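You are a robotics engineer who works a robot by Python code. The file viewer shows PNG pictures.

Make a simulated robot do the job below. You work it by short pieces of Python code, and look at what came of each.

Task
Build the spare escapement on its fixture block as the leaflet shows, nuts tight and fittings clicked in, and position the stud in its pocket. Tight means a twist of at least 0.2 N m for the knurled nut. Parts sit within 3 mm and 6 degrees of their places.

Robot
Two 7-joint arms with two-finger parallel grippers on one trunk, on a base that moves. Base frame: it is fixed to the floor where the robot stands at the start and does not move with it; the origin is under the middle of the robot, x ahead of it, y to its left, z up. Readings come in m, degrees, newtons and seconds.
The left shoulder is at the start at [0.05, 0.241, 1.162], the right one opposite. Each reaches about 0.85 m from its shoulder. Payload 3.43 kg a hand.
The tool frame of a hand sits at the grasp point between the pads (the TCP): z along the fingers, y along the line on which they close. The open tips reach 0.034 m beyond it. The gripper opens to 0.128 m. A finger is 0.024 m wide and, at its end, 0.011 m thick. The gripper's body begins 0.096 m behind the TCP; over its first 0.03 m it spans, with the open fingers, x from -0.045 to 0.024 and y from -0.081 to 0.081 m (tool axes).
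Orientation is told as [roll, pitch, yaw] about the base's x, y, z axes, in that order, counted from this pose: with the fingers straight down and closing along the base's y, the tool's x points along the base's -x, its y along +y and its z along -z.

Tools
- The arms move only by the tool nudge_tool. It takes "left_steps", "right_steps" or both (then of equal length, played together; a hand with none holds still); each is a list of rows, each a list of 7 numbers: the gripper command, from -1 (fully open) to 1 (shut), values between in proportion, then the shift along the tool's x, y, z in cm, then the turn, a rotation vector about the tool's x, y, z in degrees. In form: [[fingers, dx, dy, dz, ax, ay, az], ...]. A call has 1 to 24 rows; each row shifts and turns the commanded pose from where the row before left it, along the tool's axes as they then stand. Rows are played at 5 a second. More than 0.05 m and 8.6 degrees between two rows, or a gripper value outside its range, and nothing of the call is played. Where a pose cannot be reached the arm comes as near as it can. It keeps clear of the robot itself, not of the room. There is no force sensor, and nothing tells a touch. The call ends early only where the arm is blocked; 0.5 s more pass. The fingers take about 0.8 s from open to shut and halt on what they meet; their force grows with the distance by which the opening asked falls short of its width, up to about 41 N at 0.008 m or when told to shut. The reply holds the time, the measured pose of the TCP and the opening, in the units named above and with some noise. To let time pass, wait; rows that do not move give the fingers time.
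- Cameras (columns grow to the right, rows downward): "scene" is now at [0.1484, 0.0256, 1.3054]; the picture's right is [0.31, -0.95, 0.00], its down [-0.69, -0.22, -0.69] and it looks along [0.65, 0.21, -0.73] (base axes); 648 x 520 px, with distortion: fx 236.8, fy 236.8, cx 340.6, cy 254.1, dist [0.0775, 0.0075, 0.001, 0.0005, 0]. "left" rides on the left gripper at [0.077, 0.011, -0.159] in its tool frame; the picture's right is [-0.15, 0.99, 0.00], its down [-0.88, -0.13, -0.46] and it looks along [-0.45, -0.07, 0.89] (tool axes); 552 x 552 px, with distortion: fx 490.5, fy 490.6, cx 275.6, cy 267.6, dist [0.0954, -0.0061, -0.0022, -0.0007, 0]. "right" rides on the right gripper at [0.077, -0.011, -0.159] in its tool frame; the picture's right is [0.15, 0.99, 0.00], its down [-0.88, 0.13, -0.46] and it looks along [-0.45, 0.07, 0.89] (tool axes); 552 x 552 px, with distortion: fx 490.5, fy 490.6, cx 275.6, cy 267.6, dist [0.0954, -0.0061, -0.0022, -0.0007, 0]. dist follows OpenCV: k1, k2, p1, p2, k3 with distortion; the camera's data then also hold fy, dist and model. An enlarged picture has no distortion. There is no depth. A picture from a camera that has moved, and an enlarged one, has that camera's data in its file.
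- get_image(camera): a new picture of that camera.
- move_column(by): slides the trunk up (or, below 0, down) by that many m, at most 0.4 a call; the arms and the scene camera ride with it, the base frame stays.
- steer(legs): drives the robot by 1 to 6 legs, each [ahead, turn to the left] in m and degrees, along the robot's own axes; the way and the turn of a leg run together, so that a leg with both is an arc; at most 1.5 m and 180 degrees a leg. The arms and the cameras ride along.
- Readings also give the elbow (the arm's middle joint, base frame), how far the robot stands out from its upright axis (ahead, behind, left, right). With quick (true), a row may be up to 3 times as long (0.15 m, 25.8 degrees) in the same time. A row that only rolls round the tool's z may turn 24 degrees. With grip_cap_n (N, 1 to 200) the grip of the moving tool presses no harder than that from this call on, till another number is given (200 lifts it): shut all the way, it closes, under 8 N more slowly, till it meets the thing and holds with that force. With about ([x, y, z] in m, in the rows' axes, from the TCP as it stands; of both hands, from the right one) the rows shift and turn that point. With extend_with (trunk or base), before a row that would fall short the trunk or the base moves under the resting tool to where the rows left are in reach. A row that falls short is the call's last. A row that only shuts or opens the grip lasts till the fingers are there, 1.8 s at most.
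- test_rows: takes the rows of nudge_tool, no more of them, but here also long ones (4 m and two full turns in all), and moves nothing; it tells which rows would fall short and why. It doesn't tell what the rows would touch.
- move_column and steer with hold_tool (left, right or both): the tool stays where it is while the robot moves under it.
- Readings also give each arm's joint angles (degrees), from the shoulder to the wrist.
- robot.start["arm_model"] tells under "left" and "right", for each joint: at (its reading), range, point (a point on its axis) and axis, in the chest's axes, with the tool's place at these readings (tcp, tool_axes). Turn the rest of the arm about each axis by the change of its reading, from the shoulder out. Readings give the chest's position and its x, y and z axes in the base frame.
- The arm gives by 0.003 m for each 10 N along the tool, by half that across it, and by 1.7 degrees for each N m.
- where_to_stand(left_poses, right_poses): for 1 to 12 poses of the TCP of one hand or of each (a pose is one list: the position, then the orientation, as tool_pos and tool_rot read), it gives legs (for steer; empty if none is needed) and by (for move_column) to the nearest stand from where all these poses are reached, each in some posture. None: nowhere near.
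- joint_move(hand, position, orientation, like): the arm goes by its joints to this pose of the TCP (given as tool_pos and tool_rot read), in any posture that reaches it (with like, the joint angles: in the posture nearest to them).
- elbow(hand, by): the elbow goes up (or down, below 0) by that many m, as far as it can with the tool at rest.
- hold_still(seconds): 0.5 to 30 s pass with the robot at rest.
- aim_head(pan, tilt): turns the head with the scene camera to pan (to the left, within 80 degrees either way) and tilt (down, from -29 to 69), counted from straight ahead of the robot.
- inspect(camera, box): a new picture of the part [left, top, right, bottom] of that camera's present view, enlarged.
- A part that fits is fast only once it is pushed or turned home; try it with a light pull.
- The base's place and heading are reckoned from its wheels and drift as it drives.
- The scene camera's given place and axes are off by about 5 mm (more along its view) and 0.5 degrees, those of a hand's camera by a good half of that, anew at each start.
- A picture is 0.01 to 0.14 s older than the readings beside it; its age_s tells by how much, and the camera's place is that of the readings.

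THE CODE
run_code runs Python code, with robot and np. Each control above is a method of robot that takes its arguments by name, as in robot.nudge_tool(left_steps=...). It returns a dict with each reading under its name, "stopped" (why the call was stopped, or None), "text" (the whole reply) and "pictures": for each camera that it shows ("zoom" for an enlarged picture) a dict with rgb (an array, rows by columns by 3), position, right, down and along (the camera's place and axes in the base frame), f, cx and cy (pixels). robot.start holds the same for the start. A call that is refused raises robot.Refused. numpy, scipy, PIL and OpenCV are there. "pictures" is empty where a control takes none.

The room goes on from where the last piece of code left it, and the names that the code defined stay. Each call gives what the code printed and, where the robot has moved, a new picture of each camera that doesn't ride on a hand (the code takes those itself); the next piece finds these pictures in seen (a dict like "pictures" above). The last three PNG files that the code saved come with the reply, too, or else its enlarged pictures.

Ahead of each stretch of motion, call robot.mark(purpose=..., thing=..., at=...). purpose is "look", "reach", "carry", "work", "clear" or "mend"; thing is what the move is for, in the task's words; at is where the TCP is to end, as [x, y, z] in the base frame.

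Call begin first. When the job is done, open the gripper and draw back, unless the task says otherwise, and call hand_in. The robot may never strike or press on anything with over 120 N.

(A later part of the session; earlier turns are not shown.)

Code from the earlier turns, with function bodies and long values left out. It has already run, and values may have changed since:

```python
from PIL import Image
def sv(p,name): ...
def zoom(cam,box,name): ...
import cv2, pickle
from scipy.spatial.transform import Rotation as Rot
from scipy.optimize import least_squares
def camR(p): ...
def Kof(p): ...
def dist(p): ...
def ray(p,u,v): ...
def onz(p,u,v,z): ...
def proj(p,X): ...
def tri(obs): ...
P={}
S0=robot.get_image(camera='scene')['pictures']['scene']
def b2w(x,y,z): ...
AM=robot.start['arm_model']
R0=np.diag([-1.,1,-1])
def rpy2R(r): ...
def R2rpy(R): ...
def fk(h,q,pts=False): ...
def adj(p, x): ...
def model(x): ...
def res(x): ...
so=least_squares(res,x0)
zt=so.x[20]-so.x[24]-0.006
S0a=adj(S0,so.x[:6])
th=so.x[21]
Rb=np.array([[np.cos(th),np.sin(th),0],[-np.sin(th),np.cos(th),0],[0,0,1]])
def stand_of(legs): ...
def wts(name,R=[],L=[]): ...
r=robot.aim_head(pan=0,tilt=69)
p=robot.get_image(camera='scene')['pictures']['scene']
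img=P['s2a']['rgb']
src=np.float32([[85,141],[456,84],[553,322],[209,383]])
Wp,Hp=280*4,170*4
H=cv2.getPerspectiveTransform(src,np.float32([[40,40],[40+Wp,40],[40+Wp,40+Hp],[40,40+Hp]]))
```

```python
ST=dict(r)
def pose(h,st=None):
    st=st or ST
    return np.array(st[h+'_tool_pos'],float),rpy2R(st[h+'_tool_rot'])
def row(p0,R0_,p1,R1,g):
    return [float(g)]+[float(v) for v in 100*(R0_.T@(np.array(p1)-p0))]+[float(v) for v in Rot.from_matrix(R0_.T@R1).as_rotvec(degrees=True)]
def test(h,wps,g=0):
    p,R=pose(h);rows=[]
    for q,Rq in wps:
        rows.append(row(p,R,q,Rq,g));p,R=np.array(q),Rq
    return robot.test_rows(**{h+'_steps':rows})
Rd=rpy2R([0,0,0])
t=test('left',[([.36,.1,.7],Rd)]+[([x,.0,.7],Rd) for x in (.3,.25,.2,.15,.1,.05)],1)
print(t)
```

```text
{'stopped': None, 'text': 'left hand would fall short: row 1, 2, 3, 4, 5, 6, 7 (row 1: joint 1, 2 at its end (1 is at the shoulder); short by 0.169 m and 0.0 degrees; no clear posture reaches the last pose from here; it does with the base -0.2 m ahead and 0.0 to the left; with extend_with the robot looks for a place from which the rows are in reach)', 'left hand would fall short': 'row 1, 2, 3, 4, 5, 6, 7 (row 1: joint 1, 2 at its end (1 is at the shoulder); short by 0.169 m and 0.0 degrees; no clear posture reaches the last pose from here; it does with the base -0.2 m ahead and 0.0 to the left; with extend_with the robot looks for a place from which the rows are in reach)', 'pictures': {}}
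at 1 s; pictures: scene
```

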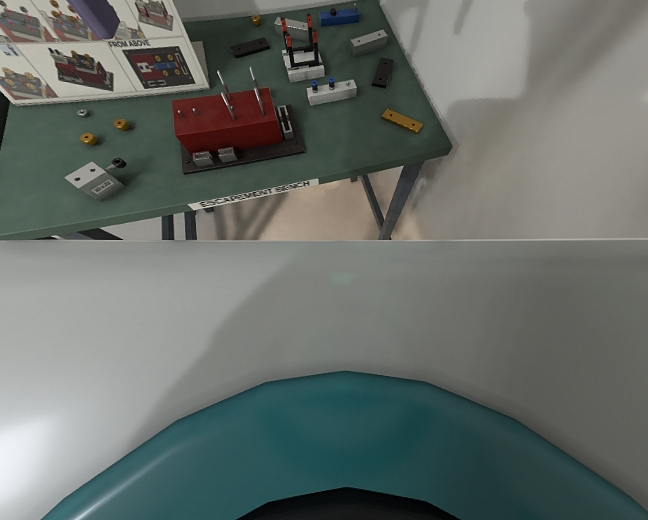

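```python
for z in (.85,.7,.5):
  for y in (-.05,-.15,-.22):
    for x in (.3,.24,.18,.12,.05):
        t=test('right',[([.4,-.25,.9],Rd),([x+.1,y-.1,z],Rd),([x,y,z],Rd)],1)['text']
        print((x,y,z),t[:230])
```

```text
(0.3, -0.05, 0.85) every row is in reach
(0.24, -0.05, 0.85) every row is in reach
(0.18, -0.05, 0.85) right hand would fall short: row 3 (row 3: the arm would meet the robot's body; short by 0.082 m and 0.0 degrees; no clear posture reaches the last pose from here; it does with the base -0.1 m ahead and 0.0 to the left; it does wi
(0.12, -0.05, 0.85) right hand would fall short: row 2, 3 (row 2: joint 4 at its end (1 is at the shoulder); short by 0.037 m and 0.0 degrees; no clear posture reaches the last pose from here; it does with the base -0.2 m ahead and 0.0 to the left; w
(0.05, -0.05, 0.85) right hand would fall short: row 2, 3 (row 2: joint 4 at its end (1 is at the shoulder); short by 0.124 m and 0.0 degrees; no clear posture reaches the last pose from here; it does with the base 0.2 m ahead and 0.0 to the left; wi
(0.3, -0.15, 0.85) every row is in reach
(0.24, -0.15, 0.85) every row is in reach
(0.18, -0.15, 0.85) right hand would fall short: row 3 (row 3: joint 4 at its end (1 is at the shoulder); short by 0.115 m and 0.0 degrees; the last pose is in reach with the trunk moved by -0.25 m; with extend_with the robot looks for a place from w
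(0.12, -0.15, 0.85) right hand would fall short: row 2, 3 (row 2: joint 4 at its end (1 is at the shoulder); short by 0.047 m and 0.0 degrees; no clear posture reaches the last pose from here; it does with the base -0.1 m ahead and 0.0 to the left an
(0.05, -0.15, 0.85) right hand would fall short: row 2, 3 (row 2: joint 4 at its end (1 is at the shoulder); short by 0.122 m and 0.0 degrees; no clear posture reaches the last pose from here; it does with the base 0.2 m ahead and 0.0 to the left; wi
(0.3, -0.22, 0.85) every row is in reach
(0.24, -0.22, 0.85) right hand would fall short: row 3 (row 3: joint 4 at its end (1 is at the shoulder); short by 0.031 m and 0.0 degrees; the last pose is in reach with the trunk moved by 0.05 m; with extend_with the robot looks for a place from wh
(0.18, -0.22, 0.85) right hand would fall short: row 3 (row 3: joint 4 at its end (1 is at the shoulder); short by 0.107 m and 0.0 degrees; the last pose is in reach with the trunk moved by -0.3 m; with extend_with the robot looks for a place from wh
(0.12, -0.22, 0.85) right hand would fall short: row 2, 3 (row 2: joint 4 at its end (1 is at the shoulder); short by 0.038 m and 0.0 degrees; no clear posture reaches the last pose from here; it does with the base -0.1 m ahead and 0.0 to the left an
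(0.05, -0.22, 0.85) right hand would fall short: row 2, 3 (row 2: joint 4 at its end (1 is at the shoulder); short by 0.121 m and 0.0 degrees; no clear posture reaches the last pose from here; it does with the base 0.2 m ahead and 0.0 to the left and
(0.3, -0.05, 0.7) every row is in reach
(0.24, -0.05, 0.7) every row is in reach
(0.18, -0.05, 0.7) right hand would fall short: row 3 (row 3: the arm would meet the robot's body; short by 0.033 m and 0.0 degrees; no clear posture reaches the last pose from here; it does with the base -0.1 m ahead and 0.0 to the left; it does wi
(0.12, -0.05, 0.7) right hand would fall short: row 3 (row 3: the arm would meet the robot's body; short by 0.121 m and 0.0 degrees; no clear posture reaches the last pose from here; it does with the base -0.1 m ahead and 0.0 to the left; with exten
(0.05, -0.05, 0.7) right hand would fall short: row 2, 3 (row 2: the arm would meet the robot's body; short by 0.06 m and 0.0 degrees; no clear posture reaches the last pose from here; it does with the base -0.2 m ahead and 0.0 to the left; with ext
(0.3, -0.15, 0.7) every row is in reach
(0.24, -0.15, 0.7) every row is in reach
(0.18, -0.15, 0.7) right hand would fall short: row 3 (row 3: the arm would meet the robot's body; short by 0.031 m and 0.0 degrees; the last pose is in reach with the trunk moved by -0.05 m; with extend_with the robot looks for a place from which t
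(0.12, -0.15, 0.7) right hand would fall short: row 3 (row 3: the arm would meet the robot's body; short by 0.041 m and 0.0 degrees; no clear posture reaches the last pose from here; it does with the base -0.1 m ahead and 0.0 to the left; with exten
(0.05, -0.15, 0.7) right hand would fall short: row 3 (row 3: the arm would meet the robot's body; short by 0.11 m and 0.0 degrees; no clear posture reaches the last pose from here; it does with the base -0.2 m ahead and 0.0 to the left; with extend
(0.3, -0.22, 0.7) every row is in reach
(0.24, -0.22, 0.7) every row is in reach
(0.18, -0.22, 0.7) every row is in reach
(0.12, -0.22, 0.7) right hand would fall short: row 3 (row 3: the arm would meet the robot's body; short by 0.01 m and 0.0 degrees; no clear posture reaches the last pose from here; it does with the base -0.1 m ahead and 0.0 to the left; it does wit
(0.05, -0.22, 0.7) right hand would fall short: row 3 (row 3: the arm would meet the robot's body; short by 0.051 m and 0.0 degrees; no clear posture reaches the last pose from here; it does with the base -0.1 m ahead and 0.0 to the left; with exten
(0.3, -0.05, 0.5) every row is in reach
(0.24, -0.05, 0.5) every row is in reach
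(0.18, -0.05, 0.5) right hand would fall short: row 3 (row 3: the arm would meet the robot's body; short by 0.035 m and 0.0 degrees; no clear posture reaches the last pose from here; it does with the base -0.1 m ahead and 0.0 to the left; with exten
(0.12, -0.05, 0.5) right hand would fall short: row 3 (row 3: the arm would meet the robot's body; short by 0.119 m and 0.0 degrees; no clear posture reaches the last pose from here; it does with the base -0.1 m ahead and 0.0 to the left; with exten
(0.05, -0.05, 0.5) right hand would fall short: row 2, 3 (row 2: the arm would meet the robot's body; short by 0.101 m and 0.0 degrees; no clear posture reaches the last pose from here; it does with the base -0.2 m ahead and 0.0 to the left; with ex
(0.3, -0.15, 0.5) every row is in reach
(0.24, -0.15, 0.5) every row is in reach
(0.18, -0.15, 0.5) right hand would fall short: row 3 (row 3: the arm would meet the robot's body; short by 0.032 m and 0.0 degrees; no clear posture reaches the last pose from here; it does with the base -0.1 m ahead and 0.0 to the left; with exten
(0.12, -0.15, 0.5) right hand would fall short: row 3 (row 3: the arm would meet the robot's body; short by 0.11 m and 0.0 degrees; no clear posture reaches the last pose from here; it does with the base -0.1 m ahead and 0.0 to the left; with extend
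(0.05, -0.15, 0.5) right hand would fall short: row 2, 3 (row 2: the arm would meet the robot's body; short by 0.068 m and 0.0 degrees; no clear posture reaches the last pose from here; it does with the base -0.2 m ahead and 0.0 to the left; with ex
(0.3, -0.22, 0.5) every row is in reach
(0.24, -0.22, 0.5) every row is in reach
(0.18, -0.22, 0.5) right hand would fall short: row 3 (row 3: the arm would meet the robot's body; short by 0.027 m and 0.0 degrees; no clear posture reaches the last pose from here; it does with the base -0.1 m ahead and 0.0 to the left; with exten
(0.12, -0.22, 0.5) right hand would fall short: row 3 (row 3: the arm would meet the robot's body; short by 0.108 m and 0.0 degrees; no clear posture reaches the last pose from here; it does with the base -0.1 m ahead and 0.0 to the left; with exten
(0.05, -0.22, 0.5) right hand would fall short: row 3 (row 3: the arm would meet the robot's body; short by 0.111 m and 0.0 degrees; no clear posture reaches the last pose from here; it does with the base -0.2 m ahead and 0.0 to the left; with exten
at 1 s; pictures: scene
```

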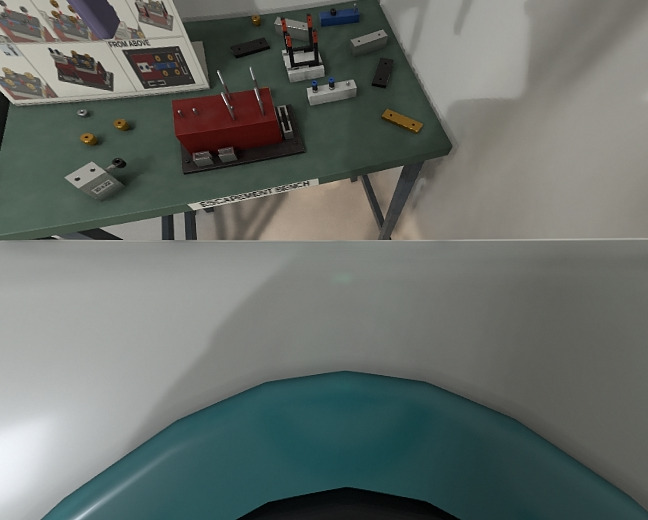

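```python
import re
def probe(z,y,R=Rd):
    xs=np.linspace(.3,-.02,22)
    t=test('right',[([.42,-.3,.85],Rd),([.33,y,z],R)]+[([x,y,z],R) for x in xs],1)['text']
    m=re.search(r'\(row (\d+): ([^;]*);',t)
    if not m: return 'free'
    i=int(m.group(1));return (round(xs[i-3],3) if i>=3 else None),m.group(2)[:32]
for z in (.46,.52,.56,.6,.64,.68,.72,.76,.8):
    print(z,[(y,probe(z,y)) for y in (-.05,-.2,-.25,-.3,-.35)])
```

```text
0.46 [(-0.05, (np.float64(0.239), "the arm would meet the robot's b")), (-0.2, (np.float64(0.239), "the arm would meet the robot's b")), (-0.25, (np.float64(0.193), "the arm would meet the robot's b")), (-0.3, 'free'), (-0.35, 'free')]
0.52 [(-0.05, (np.float64(0.193), "the arm would meet the robot's b")), (-0.2, (np.float64(0.193), "the arm would meet the robot's b")), (-0.25, (np.float64(0.193), "the arm would meet the robot's b")), (-0.3, 'free'), (-0.35, 'free')]
0.56 [(-0.05, (np.float64(0.193), "the arm would meet the robot's b")), (-0.2, (np.float64(0.148), "the arm would meet the robot's b")), (-0.25, (np.float64(0.148), "the arm would meet the robot's b")), (-0.3, 'free'), (-0.35, 'free')]
0.6 [(-0.05, (np.float64(0.193), "the arm would meet the robot's b")), (-0.2, (np.float64(0.148), "the arm would meet the robot's b")), (-0.25, (np.float64(0.148), "the arm would meet the robot's b")), (-0.3, 'free'), (-0.35, 'free')]
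0.64 [(-0.05, (np.float64(0.193), "the arm would meet the robot's b")), (-0.2, (np.float64(0.148), "the arm would meet the robot's b")), (-0.25, (np.float64(0.148), "the arm would meet the robot's b")), (-0.3, 'free'), (-0.35, 'free')]
0.68 [(-0.05, (np.float64(0.193), "the arm would meet the robot's b")), (-0.2, (np.float64(0.117), "the arm would meet the robot's b")), (-0.25, (np.float64(0.102), "the arm would meet the robot's b")), (-0.3, 'free'), (-0.35, 'free')]
0.72 [(-0.05, (np.float64(0.193), "the arm would meet the robot's b")), (-0.2, (np.float64(0.117), 'joint 4 at its end (1 is at the ')), (-0.25, (np.float64(0.132), 'joint 4 at its end (1 is at the ')), (-0.3, (np.float64(0.117), 'joint 4 at its end (1 is at the ')), (-0.35, 'free')]
0.76 [(-0.05, (np.float64(0.224), "the arm would meet the robot's b")), (-0.2, (np.float64(0.193), 'joint 4 at its end (1 is at the ')), (-0.25, (np.float64(0.193), 'joint 4 at its end (1 is at the ')), (-0.3, (np.float64(0.178), 'joint 4 at its end (1 is at the ')), (-0.35, (np.float64(0.148), 'joint 4 at its end (1 is at the '))]
0.8 [(-0.05, (np.float64(0.224), "the arm would meet the robot's b")), (-0.2, (np.float64(0.224), 'joint 4 at its end (1 is at the ')), (-0.25, (np.float64(0.224), 'joint 4 at its end (1 is at the ')), (-0.3, (np.float64(0.224), 'joint 4 at its end (1 is at the ')), (-0.35, (np.float64(0.193), 'joint 4 at its end (1 is at the '))]
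at 1 s; pictures: scene
```

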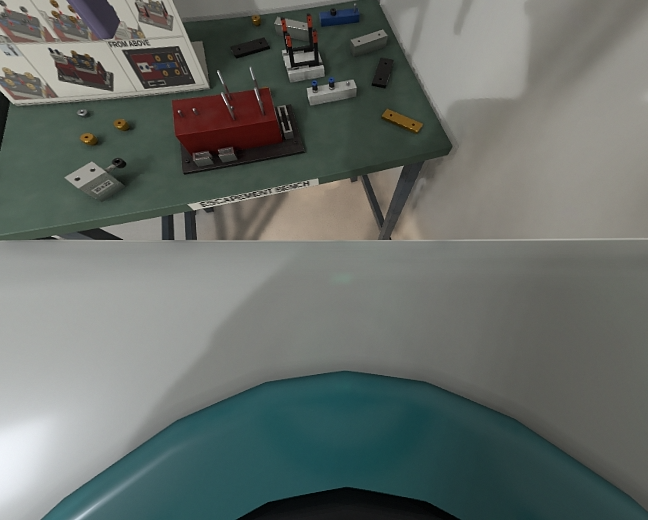

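```python
def ik_all(h,X,R,sw,chest=None):
    """analytic-ish IK: sw = elbow swivel (0 = outward horizontal, 90 = up). X,R in chest frame"""
    sg=1 if h=='left' else -1
    S=np.array([.05,.2412*sg,0]);Wr=X-R[:,2]*.236
    d=Wr-S;D=np.linalg.norm(d)
    if D>.6105 or D<.19: return []
    u=d/D;up=np.array([0,0,1.])-u*u[2];up/=np.linalg.norm(up);out=np.cross(up,u)*sg
    l1,l2=.3106,.3007
    a=(l1**2-l2**2+D*D)/(2*D);rr=np.sqrt(max(l1**2-a*a,0))
    E=S+a*u+rr*(np.cos(np.radians(sw))*out+np.sin(np.radians(sw))*up)
    lo,hi=np.array(AM[h]['range']).T
    e=(E-S)/l1;q2=np.degrees(np.arcsin(e[1]*sg));q1=np.degrees(np.arctan2(e[0],-e[2]))
    sols=[]
    def f(q):
        x,Rt,o=fk(h,q,True)
        return np.r_[(x-X)*100,Rot.from_matrix(Rt@R.T).as_rotvec()*10,(o[3]-E)*20]
    q4=180-np.degrees(np.arccos((l1*l1+l2*l2-D*D)/(2*l1*l2)))+7.5
    for q3 in (-90,90):
      for q5,q6 in ((90,-80),(-90,80),(90,80),(-90,-80)):
        so=least_squares(f,[q1,q2,q3,q4,q5,q6,0],max_nfev=40)
        q=(so.x+180)%360-180
        if so.cost<.02 and not any(np.abs(q-s_).max()<3 for s_ in sols) and np.all(q>=lo) and np.all(q<=hi): sols.append(q)
    return [(q,E) for q in sols]
def tochest(pb,yaw,stand=(.32,.12,15),zc=1.163,tilt=0):
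    c,sn=np.cos(np.radians(stand[2])),np.sin(np.radians(stand[2]));M=np.array([[c,sn,0],[-sn,c,0],[0,0,1]])
    return M@(np.array(pb)-[stand[0],stand[1],zc]),M@rpy2R([0,-tilt,yaw]),M
for h,pb,yaw in [('left',(.576,.364,1.08),0),('left',(.576,.364,.88),0),('left',(.67,.16,.94),0),('left',(.67,.04,.96),0),('right',(.614,-.33,.865),45),('right',(.614,-.33,.865),-135),('right',(.67,.04,.93),0),('right',(.91,-.33,.87),0),('right',(1.02,-.13,.87),0)]:
    for sw in (20,45,70):
        X,R,M=tochest(pb,yaw)
        for q,E in ik_all(h,X,R,sw): print(h,pb,yaw,sw,np.round(q),M.T@E+[.32,.12,1.163])
```

```text
left (0.576, 0.364, 1.08) 0 20 [ 136.   47. -108.  127.  125.  -87.   59.] [0.4068 0.6125 1.3226]
left (0.576, 0.364, 1.08) 0 20 [ 136.   47. -107.  126.  -55.   87. -121.] [0.4068 0.6125 1.3226]
left (0.576, 0.364, 1.08) 0 45 [ 161.   35. -136.  127.  139.  -70.   43.] [0.359  0.5516 1.4062]
left (0.576, 0.364, 1.08) 0 45 [ 161.   35. -136.  126.  -41.   70. -137.] [0.359  0.5516 1.4062]
left (0.576, 0.364, 1.08) 0 45 [-19. 145.  44. 127. 139. -70.  43.] [0.359  0.5516 1.4062]
left (0.576, 0.364, 0.88) 0 20 [ 109.   44. -121.  134.   88.  -68.   72.] [0.4696 0.6213 1.2296]
left (0.576, 0.364, 0.88) 0 20 [ 109.   44. -121.  134.  -92.   68. -108.] [0.4696 0.6213 1.2296]
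left (0.576, 0.364, 0.88) 0 45 [ 130.   29. -144.  134.   97.  -45.   70.] [0.4863 0.5577 1.3278]
left (0.576, 0.364, 0.88) 0 45 [ 130.   29. -144.  134.  -83.   45. -110.] [0.4863 0.5577 1.3278]
left (0.67, 0.16, 0.94) 0 20 [ 106.    3. -103.  101.  104.  -76.   79.] [0.5952 0.4427 1.2459]
left (0.67, 0.16, 0.94) 0 20 [ 106.    3. -103.  101.  -76.   76. -101.] [0.5952 0.4427 1.2459]
left (0.67, 0.16, 0.94) 0 45 [ 124.   -3. -119.  101.  123.  -58.   70.] [0.5675 0.3989 1.3271]
left (0.67, 0.16, 0.94) 0 45 [ 124.   -3. -119.  101.  -57.   58. -110.] [0.5675 0.3989 1.3271]
left (0.67, 0.16, 0.94) 0 70 [ 139.  -15. -133.  101.  151.  -44.   52.] [0.5261 0.3289 1.3789]
left (0.67, 0.16, 0.94) 0 70 [ 139.  -15. -133.  101.  -29.   44. -128.] [0.5261 0.3289 1.3789]
left (0.67, 0.04, 0.96) 0 20 [106. -18. -98.  81. 108. -80.  81.] [0.604  0.3297 1.2423]
left (0.67, 0.04, 0.96) 0 20 [106. -18. -98.  81. -72.  80. -99.] [0.604  0.3297 1.2423]
left (0.67, 0.04, 0.96) 0 45 [ 123.  -22. -112.   81.  129.  -65.   73.] [0.5723 0.301  1.3089]
left (0.67, 0.04, 0.96) 0 45 [ 123.  -22. -112.   81.  -51.   66. -107.] [0.5723 0.301  1.3089]
right (0.614, -0.33, 0.865) 45 20 [ 70. 127. -94. 129. -93.  67. 152.] [ 0.3447 -0.3932  1.2189]
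right (0.614, -0.33, 0.865) 45 20 [ 70. 127. -94. 129.  87. -67. -28.] [ 0.3447 -0.3932  1.2189]
right (0.614, -0.33, 0.865) 45 45 [ 34. 129. -76. 129.  98. -44. -29.] [ 0.4056 -0.3703  1.314 ]
right (0.614, -0.33, 0.865) -135 20 [ 70. 126. -94. 129. -93.  67. -28.] [ 0.3447 -0.3932  1.2189]
right (0.614, -0.33, 0.865) -135 20 [ 70. 126. -94. 129.  87. -67. 152.] [ 0.3447 -0.3932  1.2189]
right (0.614, -0.33, 0.865) -135 45 [ 34. 128. -76. 129. -82.  44. -29.] [ 0.4056 -0.3703  1.314 ]
right (0.67, 0.04, 0.93) 0 20 [ 116.   45. -118.  134.   98.  -72.   98.] [ 0.6881 -0.2458  1.2577]
right (0.67, 0.04, 0.93) 0 20 [ 116.   45. -118.  134.  -82.   72.  -82.] [ 0.6881 -0.2458  1.2577]
right (0.67, 0.04, 0.93) 0 45 [ 138.   30. -142.  134.  111.  -49.   91.] [ 0.6552 -0.1917  1.3571]
right (0.67, 0.04, 0.93) 0 45 [ 138.   30. -142.  134.  -69.   49.  -89.] [ 0.6552 -0.1917  1.3571]
right (0.91, -0.33, 0.87) 0 20 [ 106.   70. -125.   66.  104.  -74.    7.] [ 0.6201 -0.3453  1.1843]
right (1.02, -0.13, 0.87) 0 20 [  91.   34. -111.   36.  107.  -79.   14.] [ 0.7293 -0.1855  1.1594]
right (1.02, -0.13, 0.87) 0 20 [  91.   34. -111.   36.  -73.   79. -165.] [ 0.7293 -0.1855  1.1594]
right (1.02, -0.13, 0.87) 0 45 [  98.   30. -139.   36.  132.  -72.   11.] [ 0.7328 -0.1683  1.1865]
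right (1.02, -0.13, 0.87) 0 45 [  98.   30. -139.   36.  -48.   72. -169.] [ 0.7328 -0.1683  1.1865]
at 1 s; pictures: none, as the robot has not moved
```

```python
def zero_axes(h):
    m=AM[h];R=np.eye(3);out=[]
    for i in range(7):
        a=np.array(m['axis'][i]);a=a/np.linalg.norm(a);out.append(R@a)
        R=R@Rot.from_rotvec(a*np.radians(-m['at'][i])).as_matrix()
    return np.round(out,2)
print(zero_axes('left'),zero_axes('right'))
for uv in [(455,517),(472,517),(431,400),(440,400)]:
    print(uv,Rb@onz(S0a,*uv,0),Rb@onz(S0a,*uv,.08))
zz=adj(P['s2e'],so.x[:6]);zb=adj(P['s2b'],so.x[:6])
for n,p,a,b,h in [('brass',zz,(306,391),(412,437),.008),('black1',zz,(253,229),(276,161),.006),('gray1',zz,(150,66),(243,40),.03),('blue',zb,(342,72),(456,72),.03),('gray2',zb,(72,130),(186,147),.03)]:
    A,B=Rb@onz(p,*a,zt+h),Rb@onz(p,*b,zt+h);print(n,A,B,(A+B)/2,np.linalg.norm(A-B),np.degrees(np.arctan2(*(B-A)[1::-1])))
```

```text
[[ 0. -1.  0.]
 [ 1.  0. -0.]
 [-0. -0.  1.]
 [ 0. -1. -0.]
 [ 0. -0.  1.]
 [ 0. -1. -0.]
 [ 0. -0.  1.]] [[ 0. -1.  0.]
 [-1.  0. -0.]
 [ 0. -0. -1.]
 [ 0. -1. -0.]
 [ 0.  0. -1.]
 [ 0. -1.  0.]
 [-0. -0. -1.]]
(455, 517) [ 0.1433 -0.4188  0.    ] [ 0.1436 -0.3942  0.08  ]
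(472, 517) [ 0.1495 -0.4777  0.    ] [ 0.1493 -0.4495  0.08  ]
(431, 400) [ 0.4814 -0.4214  0.    ] [ 0.461  -0.3966  0.08  ]
(440, 400) [ 0.485 -0.463  0.   ] [ 0.4644 -0.4357  0.08  ]
brass [ 0.6351 -0.3054  0.8353] [ 0.5884 -0.3483  0.8353] [ 0.6117 -0.3268  0.8353] 0.06340828520896606 -137.43565136456306
black1 [ 0.7702 -0.3206  0.8333] [ 0.8252 -0.3535  0.8333] [ 0.7977 -0.337   0.8333] 0.06406098513475728 -30.921870396405424
gray1 [ 0.8916 -0.2922  0.8573] [ 0.9015 -0.3541  0.8573] [ 0.8966 -0.3231  0.8573] 0.06274778744567214 -80.9303512565162
blue [ 1.0388 -0.2563  0.8573] [ 1.022  -0.3183  0.8573] [ 1.0304 -0.2873  0.8573] 0.06419399424635473 -105.16953596662206
gray2 [ 1.0239 -0.0998  0.8573] [ 0.9922 -0.1569  0.8573] [ 1.0081 -0.1283  0.8573] 0.06528842285681029 -119.02360152384776
at 1 s; pictures: none, as the robot has not moved
```

```python
def Rx(a): c,s_=np.cos(a),np.sin(a);return np.array([[1,0,0],[0,c,-s_],[0,s_,c]])
def Ry(a): c,s_=np.cos(a),np.sin(a);return np.array([[c,0,s_],[0,1,0],[-s_,0,c]])
def Rz(a): c,s_=np.cos(a),np.sin(a);return np.array([[c,-s_,0],[s_,c,0],[0,0,1]])
LO,HI=np.array(AM['left']['range']).T
def ik(h,X,R,sw):
    sg=1 if h=='left' else -1
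    S=np.array([.05,.2412*sg,0]);Wr=X-R[:,2]*.236;d=Wr-S;D=np.linalg.norm(d)
    e0=np.array([.02,0,-.31]);w0=np.array([-.02,0,-.30]);l1,l2=np.linalg.norm(e0),np.linalg.norm(w0)
    if D>.6104 or D<.15: return []
    q4=np.pi-np.arccos((l1*l1+l2*l2-D*D)/(2*l1*l2))+np.arctan2(.02,.31)+np.arctan2(.02,.30)
    u=d/D;up=np.array([0,0,1.])-u*u[2];up/=np.linalg.norm(up);out=np.cross(up,u)*sg
    a=(l1**2-l2**2+D*D)/(2*D);rr=np.sqrt(max(l1**2-a*a,0))
    n=np.cos(np.radians(sw))*out+np.sin(np.radians(sw))*up;E=S+a*u+rr*n
    w=e0+Ry(-q4)@w0;u0=w/np.linalg.norm(w);n0=e0-u0*(e0@u0);n0/=np.linalg.norm(n0)
    R3=np.c_[u,n,np.cross(u,n)]@np.c_[u0,n0,np.cross(u0,n0)].T
    a1,a2,a3=Rot.from_matrix(R3).as_euler('YXZ')
    Rw=(R3@Ry(-q4)).T@R@R0.T
    b1,b2,b3=Rot.from_matrix(Rw).as_euler('ZYZ')
    sols=[]
    for A in ((a1,a2,a3),(a1+np.pi,np.pi-a2,a3+np.pi)):
        for B in ((b1,b2,b3),(b1+np.pi,-b2,b3+np.pi)):
            q=np.degrees([-A[0],A[1]*sg,A[2]*sg,q4,B[0]*sg,-B[1],B[2]*sg]);q=(q+180)%360-180
            if np.all(q>=LO)&np.all(q<=HI): sols.append((q,E))
    return sols
for h in ('left','right'):
    X,R,M=tochest((.67,.04,.93),0)
    for q,E in ik(h,X,R,20): print(np.round(q),fk(h,q)[0]-X,np.abs(fk(h,q)[1]-R).max())
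tasks={'brass':((.612,-.327,.865),-47),'gray1':((.897,-.323,.875),9),'gray2':((1.008,-.128,.875),-29),'blue':((1.035,-.275,.87),-15),'black1':((.798,-.337,.865),59),'black2':((.98,.005,.865),15),'nutB':((1.085,-.03,.865),0),'studFR':((.645,.005,.98),0),'studFL':((.645,.069,.98),0),'fit':((.755,-.17,.89),0)}
def feas(h,pb,yaw,stand,zc=1.163):
    for tilt in (0,5,10,15,20,25,30,40):
        ok=[]
        c,sn=np.cos(np.radians(stand[2])),np.sin(np.radians(stand[2]));M=np.array([[c,sn,0],[-sn,c,0],[0,0,1]])
        X=M@(np.array(pb)-[stand[0],stand[1],zc]);R=M@rpy2R([0,-tilt,yaw])
        if np.linalg.norm(X-R[:,2]*.236-[.05,.2412*(1 if h=='left' else -1),0])>.602: continue
        for sw in range(-40,61,10):
            for q,E in ik(h,X,R,sw):
                Eb=M.T@E+[stand[0],stand[1],zc]
                if q[5]<0 and q[1]<78 and Eb[1]>-.355 and Eb[2]>.97 and np.all(q>LO+4) and np.all(q<HI-4): ok.append(sw)
        if ok: return f"t{tilt}[{min(ok)},{max(ok)}]"
    return '--'
for phi in (-20,-10,0,10,20,30):
    cx=.505-.035-max(.11*np.cos(np.radians(phi))+.19*abs(np.sin(np.radians(phi))),0)
    for cy in (.1,.15,.2,.25):
        print(phi,round(cx,3),cy,{k:feas('right',*v,(cx,cy,phi)) for k,v in tasks.items()})
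```

```text
[ 104.  -18. -101.   81.  105.  -77.   81.] [ 0.     -0.      0.0002] 7.368405296818037e-05
[ 104.  -18. -101.   81.  -75.   77.  -99.] [ 0.0001 -0.      0.    ] 0.00014153439878158283
[ 116.   45. -118.  134.   98.  -72.   98.] [ 0.     -0.0001  0.    ] 0.00015388155263201808
[ 116.   45. -118.  134.  -82.   72.  -82.] [-0. -0.  0.] 0.0001639240117073737
[-64. 135.  62. 134.  98. -72.  98.] [0.0001 0.0001 0.0001] 0.00011202969508711315
[-64. 135.  62. 134. -82.  72. -82.] [0.     0.0001 0.0001] 0.00033196727153355623
-20 0.302 0.1 {'brass': '--', 'gray1': 't20[-40,50]', 'gray2': '--', 'blue': '--', 'black1': 't0[-40,50]', 'black2': 't40[-40,50]', 'nutB': '--', 'studFR': 't0[-20,60]', 'studFL': 't0[-20,60]', 'fit': 't0[-30,50]'}
-20 0.302 0.15 {'brass': 't10[-40,-40]', 'gray1': 't25[-40,50]', 'gray2': '--', 'blue': '--', 'black1': 't0[-40,50]', 'black2': 't40[-40,50]', 'nutB': '--', 'studFR': 't0[-20,60]', 'studFL': 't0[-20,60]', 'fit': 't0[-40,50]'}
-20 0.302 0.2 {'brass': 't0[-30,30]', 'gray1': 't30[-40,50]', 'gray2': '--', 'blue': '--', 'black1': '--', 'black2': 't40[-40,50]', 'nutB': '--', 'studFR': 't0[-20,60]', 'studFL': 't0[-20,60]', 'fit': 't0[-40,40]'}
-20 0.302 0.25 {'brass': 't0[-40,30]', 'gray1': '--', 'gray2': '--', 'blue': '--', 'black1': '--', 'black2': 't40[-40,50]', 'nutB': '--', 'studFR': 't0[-10,50]', 'studFL': 't0[-20,60]', 'fit': 't0[-40,40]'}
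-10 0.329 0.1 {'brass': '--', 'gray1': 't0[-40,50]', 'gray2': 't25[-40,50]', 'blue': 't30[-40,50]', 'black1': '--', 'black2': 't20[-40,50]', 'nutB': '--', 'studFR': 't0[-10,60]', 'studFL': 't0[-10,60]', 'fit': 't0[-30,40]'}
-10 0.329 0.15 {'brass': 't20[-30,-30]', 'gray1': 't5[-40,40]', 'gray2': 't25[-40,50]', 'blue': 't40[-40,50]', 'black1': 't0[-40,40]', 'black2': 't15[-40,50]', 'nutB': '--', 'studFR': 't0[-10,60]', 'studFL': 't0[-10,60]', 'fit': 't0[-30,40]'}
-10 0.329 0.2 {'brass': 't0[-30,-10]', 'gray1': 't10[-40,40]', 'gray2': 't25[-40,50]', 'blue': 't40[-40,50]', 'black1': 't0[-40,40]', 'black2': 't15[-40,50]', 'nutB': '--', 'studFR': 't0[-10,50]', 'studFL': 't0[-10,60]', 'fit': 't0[-30,30]'}
-10 0.329 0.25 {'brass': 't0[-30,-10]', 'gray1': 't20[-40,40]', 'gray2': 't25[-40,50]', 'blue': '--', 'black1': 't0[-40,40]', 'black2': 't15[-40,50]', 'nutB': '--', 'studFR': 't0[-10,40]', 'studFL': 't0[-10,50]', 'fit': 't0[-30,30]'}
0 0.36 0.1 {'brass': '--', 'gray1': 't0[-40,-40]', 'gray2': 't0[-40,50]', 'blue': 't10[-40,50]', 'black1': '--', 'black2': 't0[-40,50]', 'nutB': 't25[-40,50]', 'studFR': 't0[-10,60]', 'studFL': 't0[-10,60]', 'fit': '--'}
0 0.36 0.15 {'brass': 't0[-30,-30]', 'gray1': 't0[-40,30]', 'gray2': 't0[-40,50]', 'blue': 't15[-40,40]', 'black1': 't5[-40,-40]', 'black2': 't0[-40,50]', 'nutB': 't25[-40,50]', 'studFR': 't0[-10,50]', 'studFL': 't0[-10,60]', 'fit': 't5[-30,-30]'}
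0 0.36 0.2 {'brass': 't0[-30,-10]', 'gray1': 't0[-40,40]', 'gray2': 't5[-40,40]', 'blue': 't20[-40,40]', 'black1': 't0[-40,20]', 'black2': 't0[-40,50]', 'nutB': 't20[-40,50]', 'studFR': '--', 'studFL': 't0[-10,60]', 'fit': 't0[-20,20]'}
0 0.36 0.25 {'brass': 't0[-30,-10]', 'gray1': 't0[-40,40]', 'gray2': 't5[-40,50]', 'blue': 't25[-40,40]', 'black1': 't0[-40,20]', 'black2': 't0[-40,50]', 'nutB': 't20[-40,50]', 'studFR': '--', 'studFL': 't0[-10,40]', 'fit': 't0[-30,-10]'}
10 0.329 0.1 {'brass': '--', 'gray1': 't0[-40,-40]', 'gray2': 't0[-40,40]', 'blue': 't10[-40,40]', 'black1': '--', 'black2': 't0[-40,50]', 'nutB': 't20[-40,50]', 'studFR': 't0[-10,50]', 'studFL': 't0[-10,60]', 'fit': '--'}
10 0.329 0.15 {'brass': 't0[-30,-20]', 'gray1': 't0[-40,30]', 'gray2': 't0[-40,40]', 'blue': 't15[-40,40]', 'black1': 't0[-30,-30]', 'black2': 't0[-40,40]', 'nutB': 't20[-40,50]', 'studFR': '--', 'studFL': 't0[-10,60]', 'fit': 't0[-20,-20]'}
10 0.329 0.2 {'brass': 't0[-30,-20]', 'gray1': 't0[-40,30]', 'gray2': 't0[-40,40]', 'blue': 't20[-40,40]', 'black1': 't0[-40,-20]', 'black2': 't0[-40,40]', 'nutB': 't20[-40,50]', 'studFR': '--', 'studFL': 't0[-10,40]', 'fit': 't0[-20,-20]'}
10 0.329 0.25 {'brass': 't0[-30,-20]', 'gray1': 't0[-40,40]', 'gray2': 't5[-40,40]', 'blue': 't25[-40,40]', 'black1': 't0[-40,-20]', 'black2': 't0[-40,40]', 'nutB': 't20[-40,40]', 'studFR': '--', 'studFL': '--', 'fit': 't0[-30,-20]'}
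20 0.302 0.1 {'brass': 't5[-30,-30]', 'gray1': 't0[-40,-30]', 'gray2': 't0[-40,40]', 'blue': 't10[-40,40]', 'black1': '--', 'black2': 't0[-40,40]', 'nutB': 't20[-40,40]', 'studFR': 't0[-10,30]', 'studFL': 't0[-10,50]', 'fit': '--'}
20 0.302 0.15 {'brass': 't0[-30,-20]', 'gray1': 't0[-40,20]', 'gray2': 't0[-40,40]', 'blue': 't15[-40,40]', 'black1': 't0[-40,-20]', 'black2': 't0[-40,40]', 'nutB': 't15[-40,50]', 'studFR': '--', 'studFL': 't0[-10,40]', 'fit': 't0[-20,-10]'}
20 0.302 0.2 {'brass': 't0[-30,-20]', 'gray1': 't0[-40,20]', 'gray2': 't0[-40,40]', 'blue': 't20[-40,40]', 'black1': 't0[-40,60]', 'black2': 't0[-40,40]', 'nutB': 't15[-40,40]', 'studFR': '--', 'studFL': '--', 'fit': 't0[-20,-10]'}
20 0.302 0.25 {'brass': 't0[-30,-20]', 'gray1': 't0[-40,30]', 'gray2': 't5[-40,40]', 'blue': 't25[-40,40]', 'black1': 't0[-40,60]', 'black2': 't0[-40,40]', 'nutB': 't15[-40,40]', 'studFR': '--', 'studFL': '--', 'fit': 't0[-30,-10]'}
30 0.28 0.1 {'brass': 't5[-30,-30]', 'gray1': 't0[-40,-20]', 'gray2': 't0[-40,30]', 'blue': 't10[-40,30]', 'black1': 't5[-40,-40]', 'black2': 't0[-40,40]', 'nutB': 't15[-40,40]', 'studFR': '--', 'studFL': 't0[-10,30]', 'fit': 't5[-30,-30]'}
30 0.28 0.15 {'brass': 't0[-30,-30]', 'gray1': 't0[-40,-20]', 'gray2': 't0[-40,30]', 'blue': 't10[-40,40]', 'black1': 't0[-40,-10]', 'black2': 't0[-40,30]', 'nutB': 't15[-40,40]', 'studFR': '--', 'studFL': '--', 'fit': 't0[-20,-10]'}
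30 0.28 0.2 {'brass': 't0[-30,-30]', 'gray1': 't0[-40,-20]', 'gray2': 't0[-40,30]', 'blue': 't20[-40,30]', 'black1': 't0[-40,-10]', 'black2': 't0[-40,30]', 'nutB': 't15[-40,40]', 'studFR': '--', 'studFL': '--', 'fit': 't0[-20,-20]'}
30 0.28 0.25 {'brass': 't0[-30,-30]', 'gray1': 't0[-40,-30]', 'gray2': 't0[-40,40]', 'blue': 't25[-40,30]', 'black1': 't0[-40,-10]', 'black2': 't0[-40,30]', 'nutB': 't15[-40,40]', 'studFR': '--', 'studFL': '--', 'fit': 't0[-30,-20]'}
at 1 s; pictures: none, as the robot has not moved
```

```python
z=zoom('scene',[55,140,145,212],'a.png');P['s2f']=z
im=S0['rgb'].copy();im=cv2.resize(im,None,fx=2,fy=2,interpolation=cv2.INTER_CUBIC)
p,R=pose('left')
for zt_ in (-.096,-.126):
    c=[p+R@np.array([x,y,zt_]) for x,y in ((-.045,-.081),(.024,-.081),(.024,.081),(-.045,.081))]
    cv2.polylines(im,[np.int32(proj(S0a,c)*2)],True,(255,255,0),1)
Image.fromarray(im[:420,:700]).save('b.png')
```

```text
at 1 s; pictures: a.png, b.png
```

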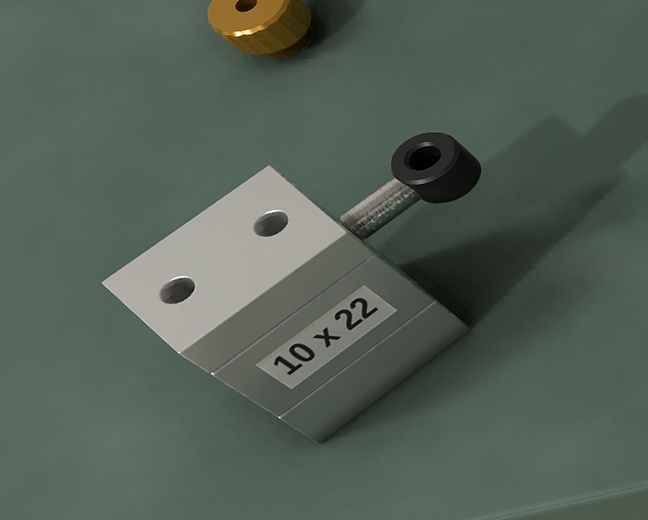

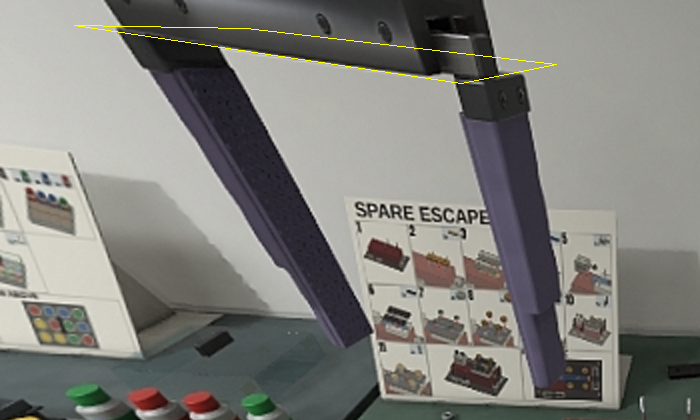

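```python
zc_=adj(P['s2f'],so.x[:6])
A,B=Rb@onz(zc_,319,442,zt),Rb@onz(zc_,469,328,zt);print(A,B,np.linalg.norm(A-B),np.degrees(np.arctan2(*(B-A)[1::-1])))
for h in (.045,.05,.055,.06):
    print(h,[Rb@onz(zc_,*uv,zt+h) for uv in ((180,352),(347,231),(177,289),(270,223),(421,156))])
for yaw in (100,115,130):
  for z in (1.08,.88):
    X,R,M=tochest((.57,.365,z),yaw,(.2,.19,0))
    for sw in (0,20):
        print(yaw,z,sw,[np.round(q) for q,E in ik('left',X,R,sw)])
```

```text
[0.5453 0.3759 0.8273] [0.5769 0.3341 0.8273] 0.05248021209072955 -52.89401904751465
0.045 [array([0.5449, 0.3754, 0.8723]), array([0.5766, 0.3334, 0.8723]), array([0.5678, 0.3784, 0.8723]), array([0.5854, 0.355 , 0.8723]), array([0.5996, 0.3144, 0.8723])]
0.05 [array([0.5398, 0.3704, 0.8773]), array([0.5712, 0.3289, 0.8773]), array([0.5624, 0.3734, 0.8773]), array([0.5798, 0.3503, 0.8773]), array([0.5938, 0.3102, 0.8773])]
0.055 [array([0.5347, 0.3655, 0.8823]), array([0.5657, 0.3245, 0.8823]), array([0.5571, 0.3685, 0.8823]), array([0.5742, 0.3456, 0.8823]), array([0.5881, 0.3059, 0.8823])]
0.06 [array([0.5296, 0.3606, 0.8873]), array([0.5602, 0.3201, 0.8873]), array([0.5517, 0.3635, 0.8873]), array([0.5686, 0.3409, 0.8873]), array([0.5823, 0.3017, 0.8873])]
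100 1.08 0 [array([110.,  45., -83., 115., -68., 103.,  -7.])]
100 1.08 20 [array([ 133.,   43., -110.,  115.,  122.,  -87.,  165.]), array([ 133.,   43., -110.,  115.,  -58.,   87.,  -15.]), array([-47., 137.,  70., 115., 122., -87., 165.]), array([-47., 137.,  70., 115., -58.,  87., -15.])]
100 0.88 0 [array([ 84.,  48., -92., 122., -97.,  86.,  -5.])]
100 0.88 20 [array([ 108.,   43., -120.,  122.,  -88.,   69.,   -5.])]
115 1.08 0 [array([ 110.,   45.,  -83.,  115.,  112., -103., -172.]), array([110.,  45., -83., 115., -68., 103.,   8.])]
115 1.08 20 [array([ 133.,   43., -110.,  115.,  -58.,   87.,    0.]), array([-47., 137.,  70., 115., -58.,  87.,   0.])]
115 0.88 0 [array([  84.,   48.,  -92.,  122.,   83.,  -86., -170.]), array([ 84.,  48., -92., 122., -97.,  86.,  10.])]
115 0.88 20 [array([ 108.,   43., -120.,  122.,   92.,  -69., -170.]), array([ 108.,   43., -120.,  122.,  -88.,   69.,   10.])]
130 1.08 0 [array([ 110.,   45.,  -83.,  115.,  112., -103., -157.]), array([110.,  45., -83., 115., -68., 103.,  23.])]
130 1.08 20 [array([ 133.,   43., -110.,  115.,  122.,  -87., -165.]), array([ 133.,   43., -110.,  115.,  -58.,   87.,   15.]), array([ -47.,  137.,   70.,  115.,  122.,  -87., -165.]), array([-47., 137.,  70., 115., -58.,  87.,  15.])]
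130 0.88 0 [array([  84.,   48.,  -92.,  122.,   83.,  -86., -155.]), array([ 84.,  48., -92., 122., -97.,  86.,  25.])]
130 0.88 20 [array([ 108.,   43., -120.,  122.,   92.,  -69., -155.]), array([ 108.,   43., -120.,  122.,  -88.,   69.,   25.])]
at 1 s; pictures: none, as the robot has not moved
```

```python
def upd(r,show=True):
    global ST
    ST={**ST,**{k:v for k,v in r.items() if k not in('pictures',)}}
    if r.get('stopped'): print('STOPPED:',r['stopped'])
    if show: print(r['text'])
    return r
robot.mark(purpose='reach',thing='cylinder',at=b2w(.577,.367,1.08))
try:
    r=upd(robot.joint_move(hand='left',position=[.374,.174,1.08],orientation=[0,0,127],like=[122,44,-97,115,-62,95,16]))
except robot.Refused as e: print(e)
```

```text
time_s: 7.8
left_tool_pos: [0.3752, 0.1737, 1.081]
left_tool_rot: [0.1, -0.1, 127.1]
left_grip_width: 0.1281
left_joint angles: [118.5, 45.0, -93.8, 113.9, -64.8, 96.9, 16.8]
left_elbow: [0.2554, 0.4447, 1.2714]
right_tool_pos: [0.4329, -0.0744, 1.2046]
right_tool_rot: [0.1, 0.0, 0.0]
right_grip_width: 0.1279
right_joint angles: [124.4, 18.3, -87.8, 76.9, 120.2, -109.0, 64.4]
right_elbow: [0.2976, -0.3217, 1.3338]
trunk travel left (down, up): [-0.334, 0.067]
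robot x, y, heading: [-0.0031, -0.0029, -0.1]
stands out: [0.48, 0.28, 0.506, 0.382]
chest position: [0.0004, -0.0004, 1.163]
chest axes: [[1.0, 0.0, 0.0], [0.0, 1.0, 0.0001], [0.0, -0.0001, 1.0]]
head pan, tilt: [-0.1, 68.8]
at 8 s; pictures: scene
```

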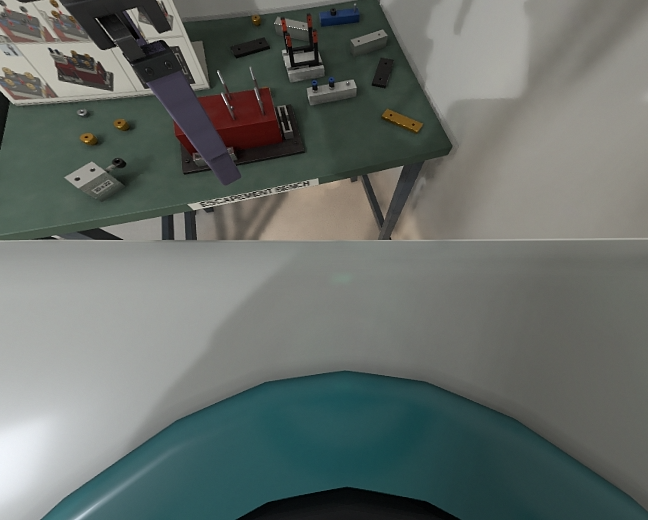

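```python
def shot(c,name=None):
    p=robot.get_image(camera=c)['pictures'][c]
    if name: sv(p,name)
    return p
p=shot('left','a.png');print(p['position'],p['along'])
```

```text
[0.413  0.105  1.2393] [-0.2198  0.401  -0.8893]
at 8 s; pictures: a.png
```

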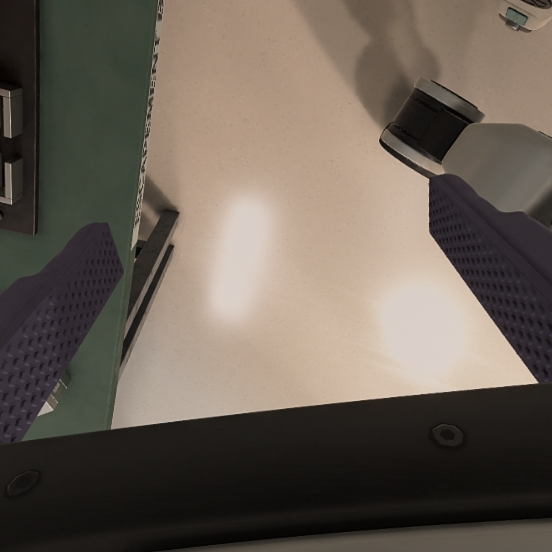

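```python
print(onz(p,380,140,.08),onz(p,420,80,.08))
tgt=np.array(b2w(.2,.19,0))[:2];x,y,hd=ST['robot x, y, heading']
d=tgt-[x,y];a=np.degrees(np.arctan2(d[1],d[0]))
legs=[[0,a-hd],[float(np.linalg.norm(d)),0],[0,np.degrees(th)-a]];print(legs)
robot.mark(purpose='reach',thing='brass strip and cylinder',at=b2w(.612,-.327,.87))
r=upd(robot.steer(legs=legs))
r=upd(robot.aim_head(pan=-10,tilt=45),False)
```

```text
[0.0733 0.2196 0.08  ] [0.0703 0.0736 0.08  ]
[[0, np.float64(58.326295101086664)], [0.2799578013563104, 0], [0, np.float64(-43.30099219943871)]]
time_s: 14.7
left_tool_pos: [0.4515, 0.5161, 1.0793]
left_tool_rot: [0.0, 0.0, 143.3]
left_grip_width: 0.1281
left_joint angles: [118.5, 45.1, -93.6, 114.2, -64.9, 96.8, 17.1]
left_elbow: [0.2612, 0.7446, 1.2721]
right_tool_pos: [0.5783, 0.2964, 1.2034]
right_tool_rot: [0.0, -0.1, 16.2]
right_grip_width: 0.1279
right_joint angles: [124.4, 18.3, -87.7, 76.9, 120.1, -109.0, 64.5]
right_elbow: [0.5182, 0.0222, 1.3351]
trunk travel left (down, up): [-0.334, 0.068]
robot x, y, heading: [0.1387, 0.2458, 16.6]
stands out: [0.48, 0.28, 0.507, 0.382]
chest position: [0.1429, 0.2455, 1.1617]
chest axes: [[0.9601, 0.2796, -0.0001], [-0.2796, 0.9601, 0.0002], [0.0001, -0.0002, 1.0]]
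head pan, tilt: [-0.1, 68.8]
at 16 s; pictures: scene
```

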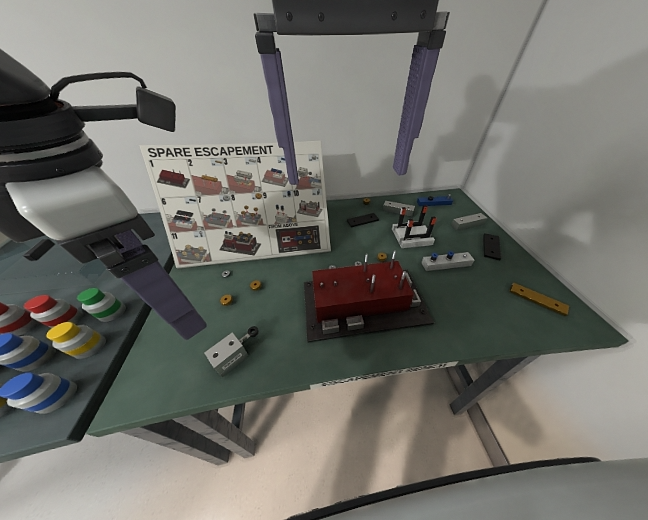

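```python
S1=shot('scene');P['s3']=S1
z=zoom('scene',[220,152,300,216-16],'a.png')
z=zoom('scene',[258,182,334,232],'b.png')
z=zoom('scene',[140,135,335,275],'c.png')
```

```text
at 16 s; pictures: a.png, b.png, c.png
```

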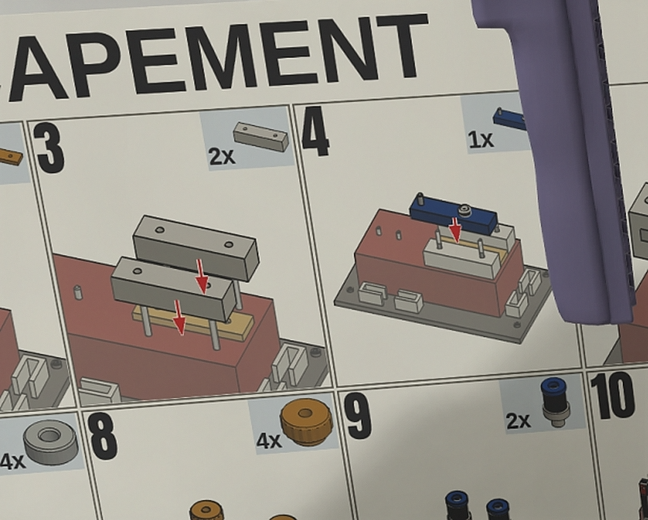

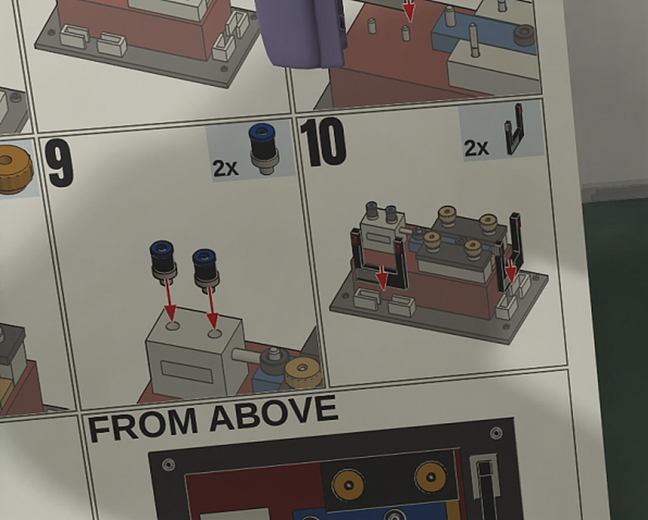

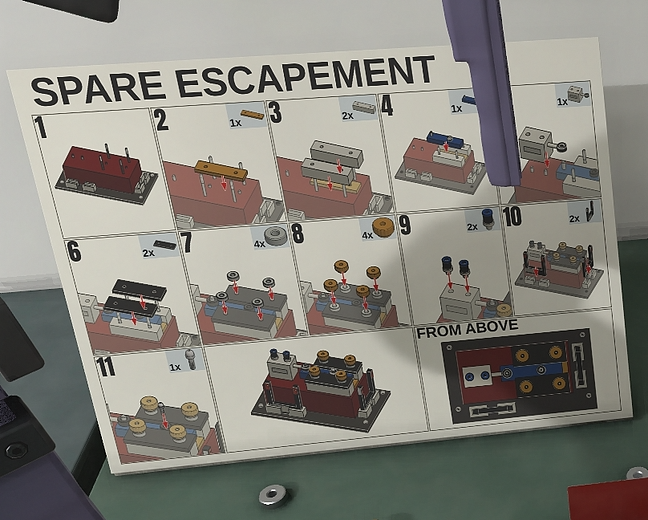

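```python
pr=shot('right','a.png');pl=shot('left','b.png')
P['s3a']=zoom('scene',[298,238,438,350],'c.png')
```

```text
at 16 s; pictures: a.png, b.png, c.png
```

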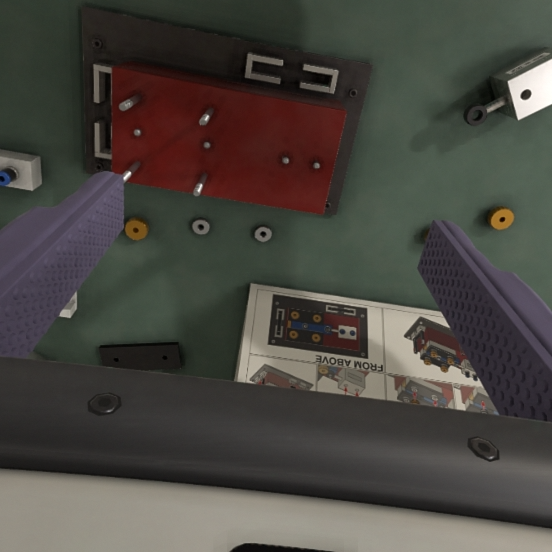

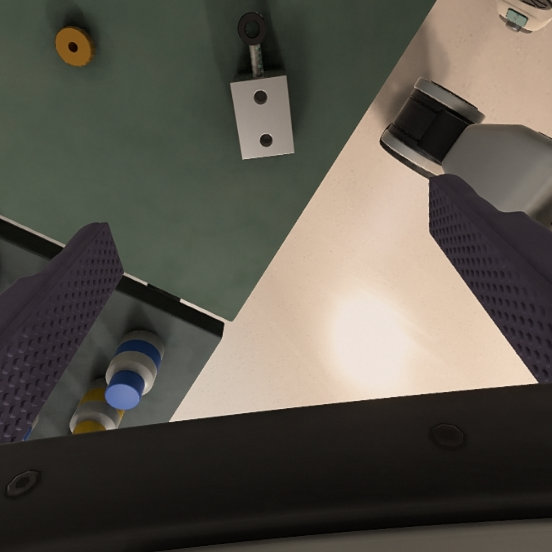

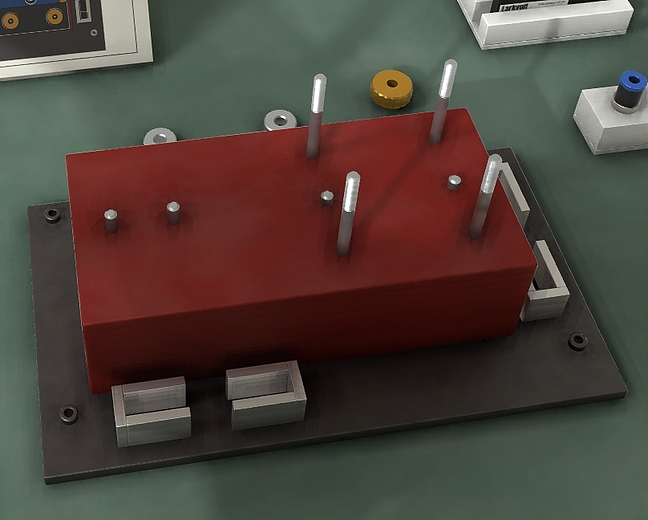

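```python
P['s3b']=zoom('scene',[330,180,470,280],'a.png')
P['s3c']=zoom('scene',[440,190,600,330],'b.png')
P['s3d']=zoom('scene',[150,250,310,385],'c.png')
```

```text
at 16 s; pictures: a.png, b.png, c.png
```

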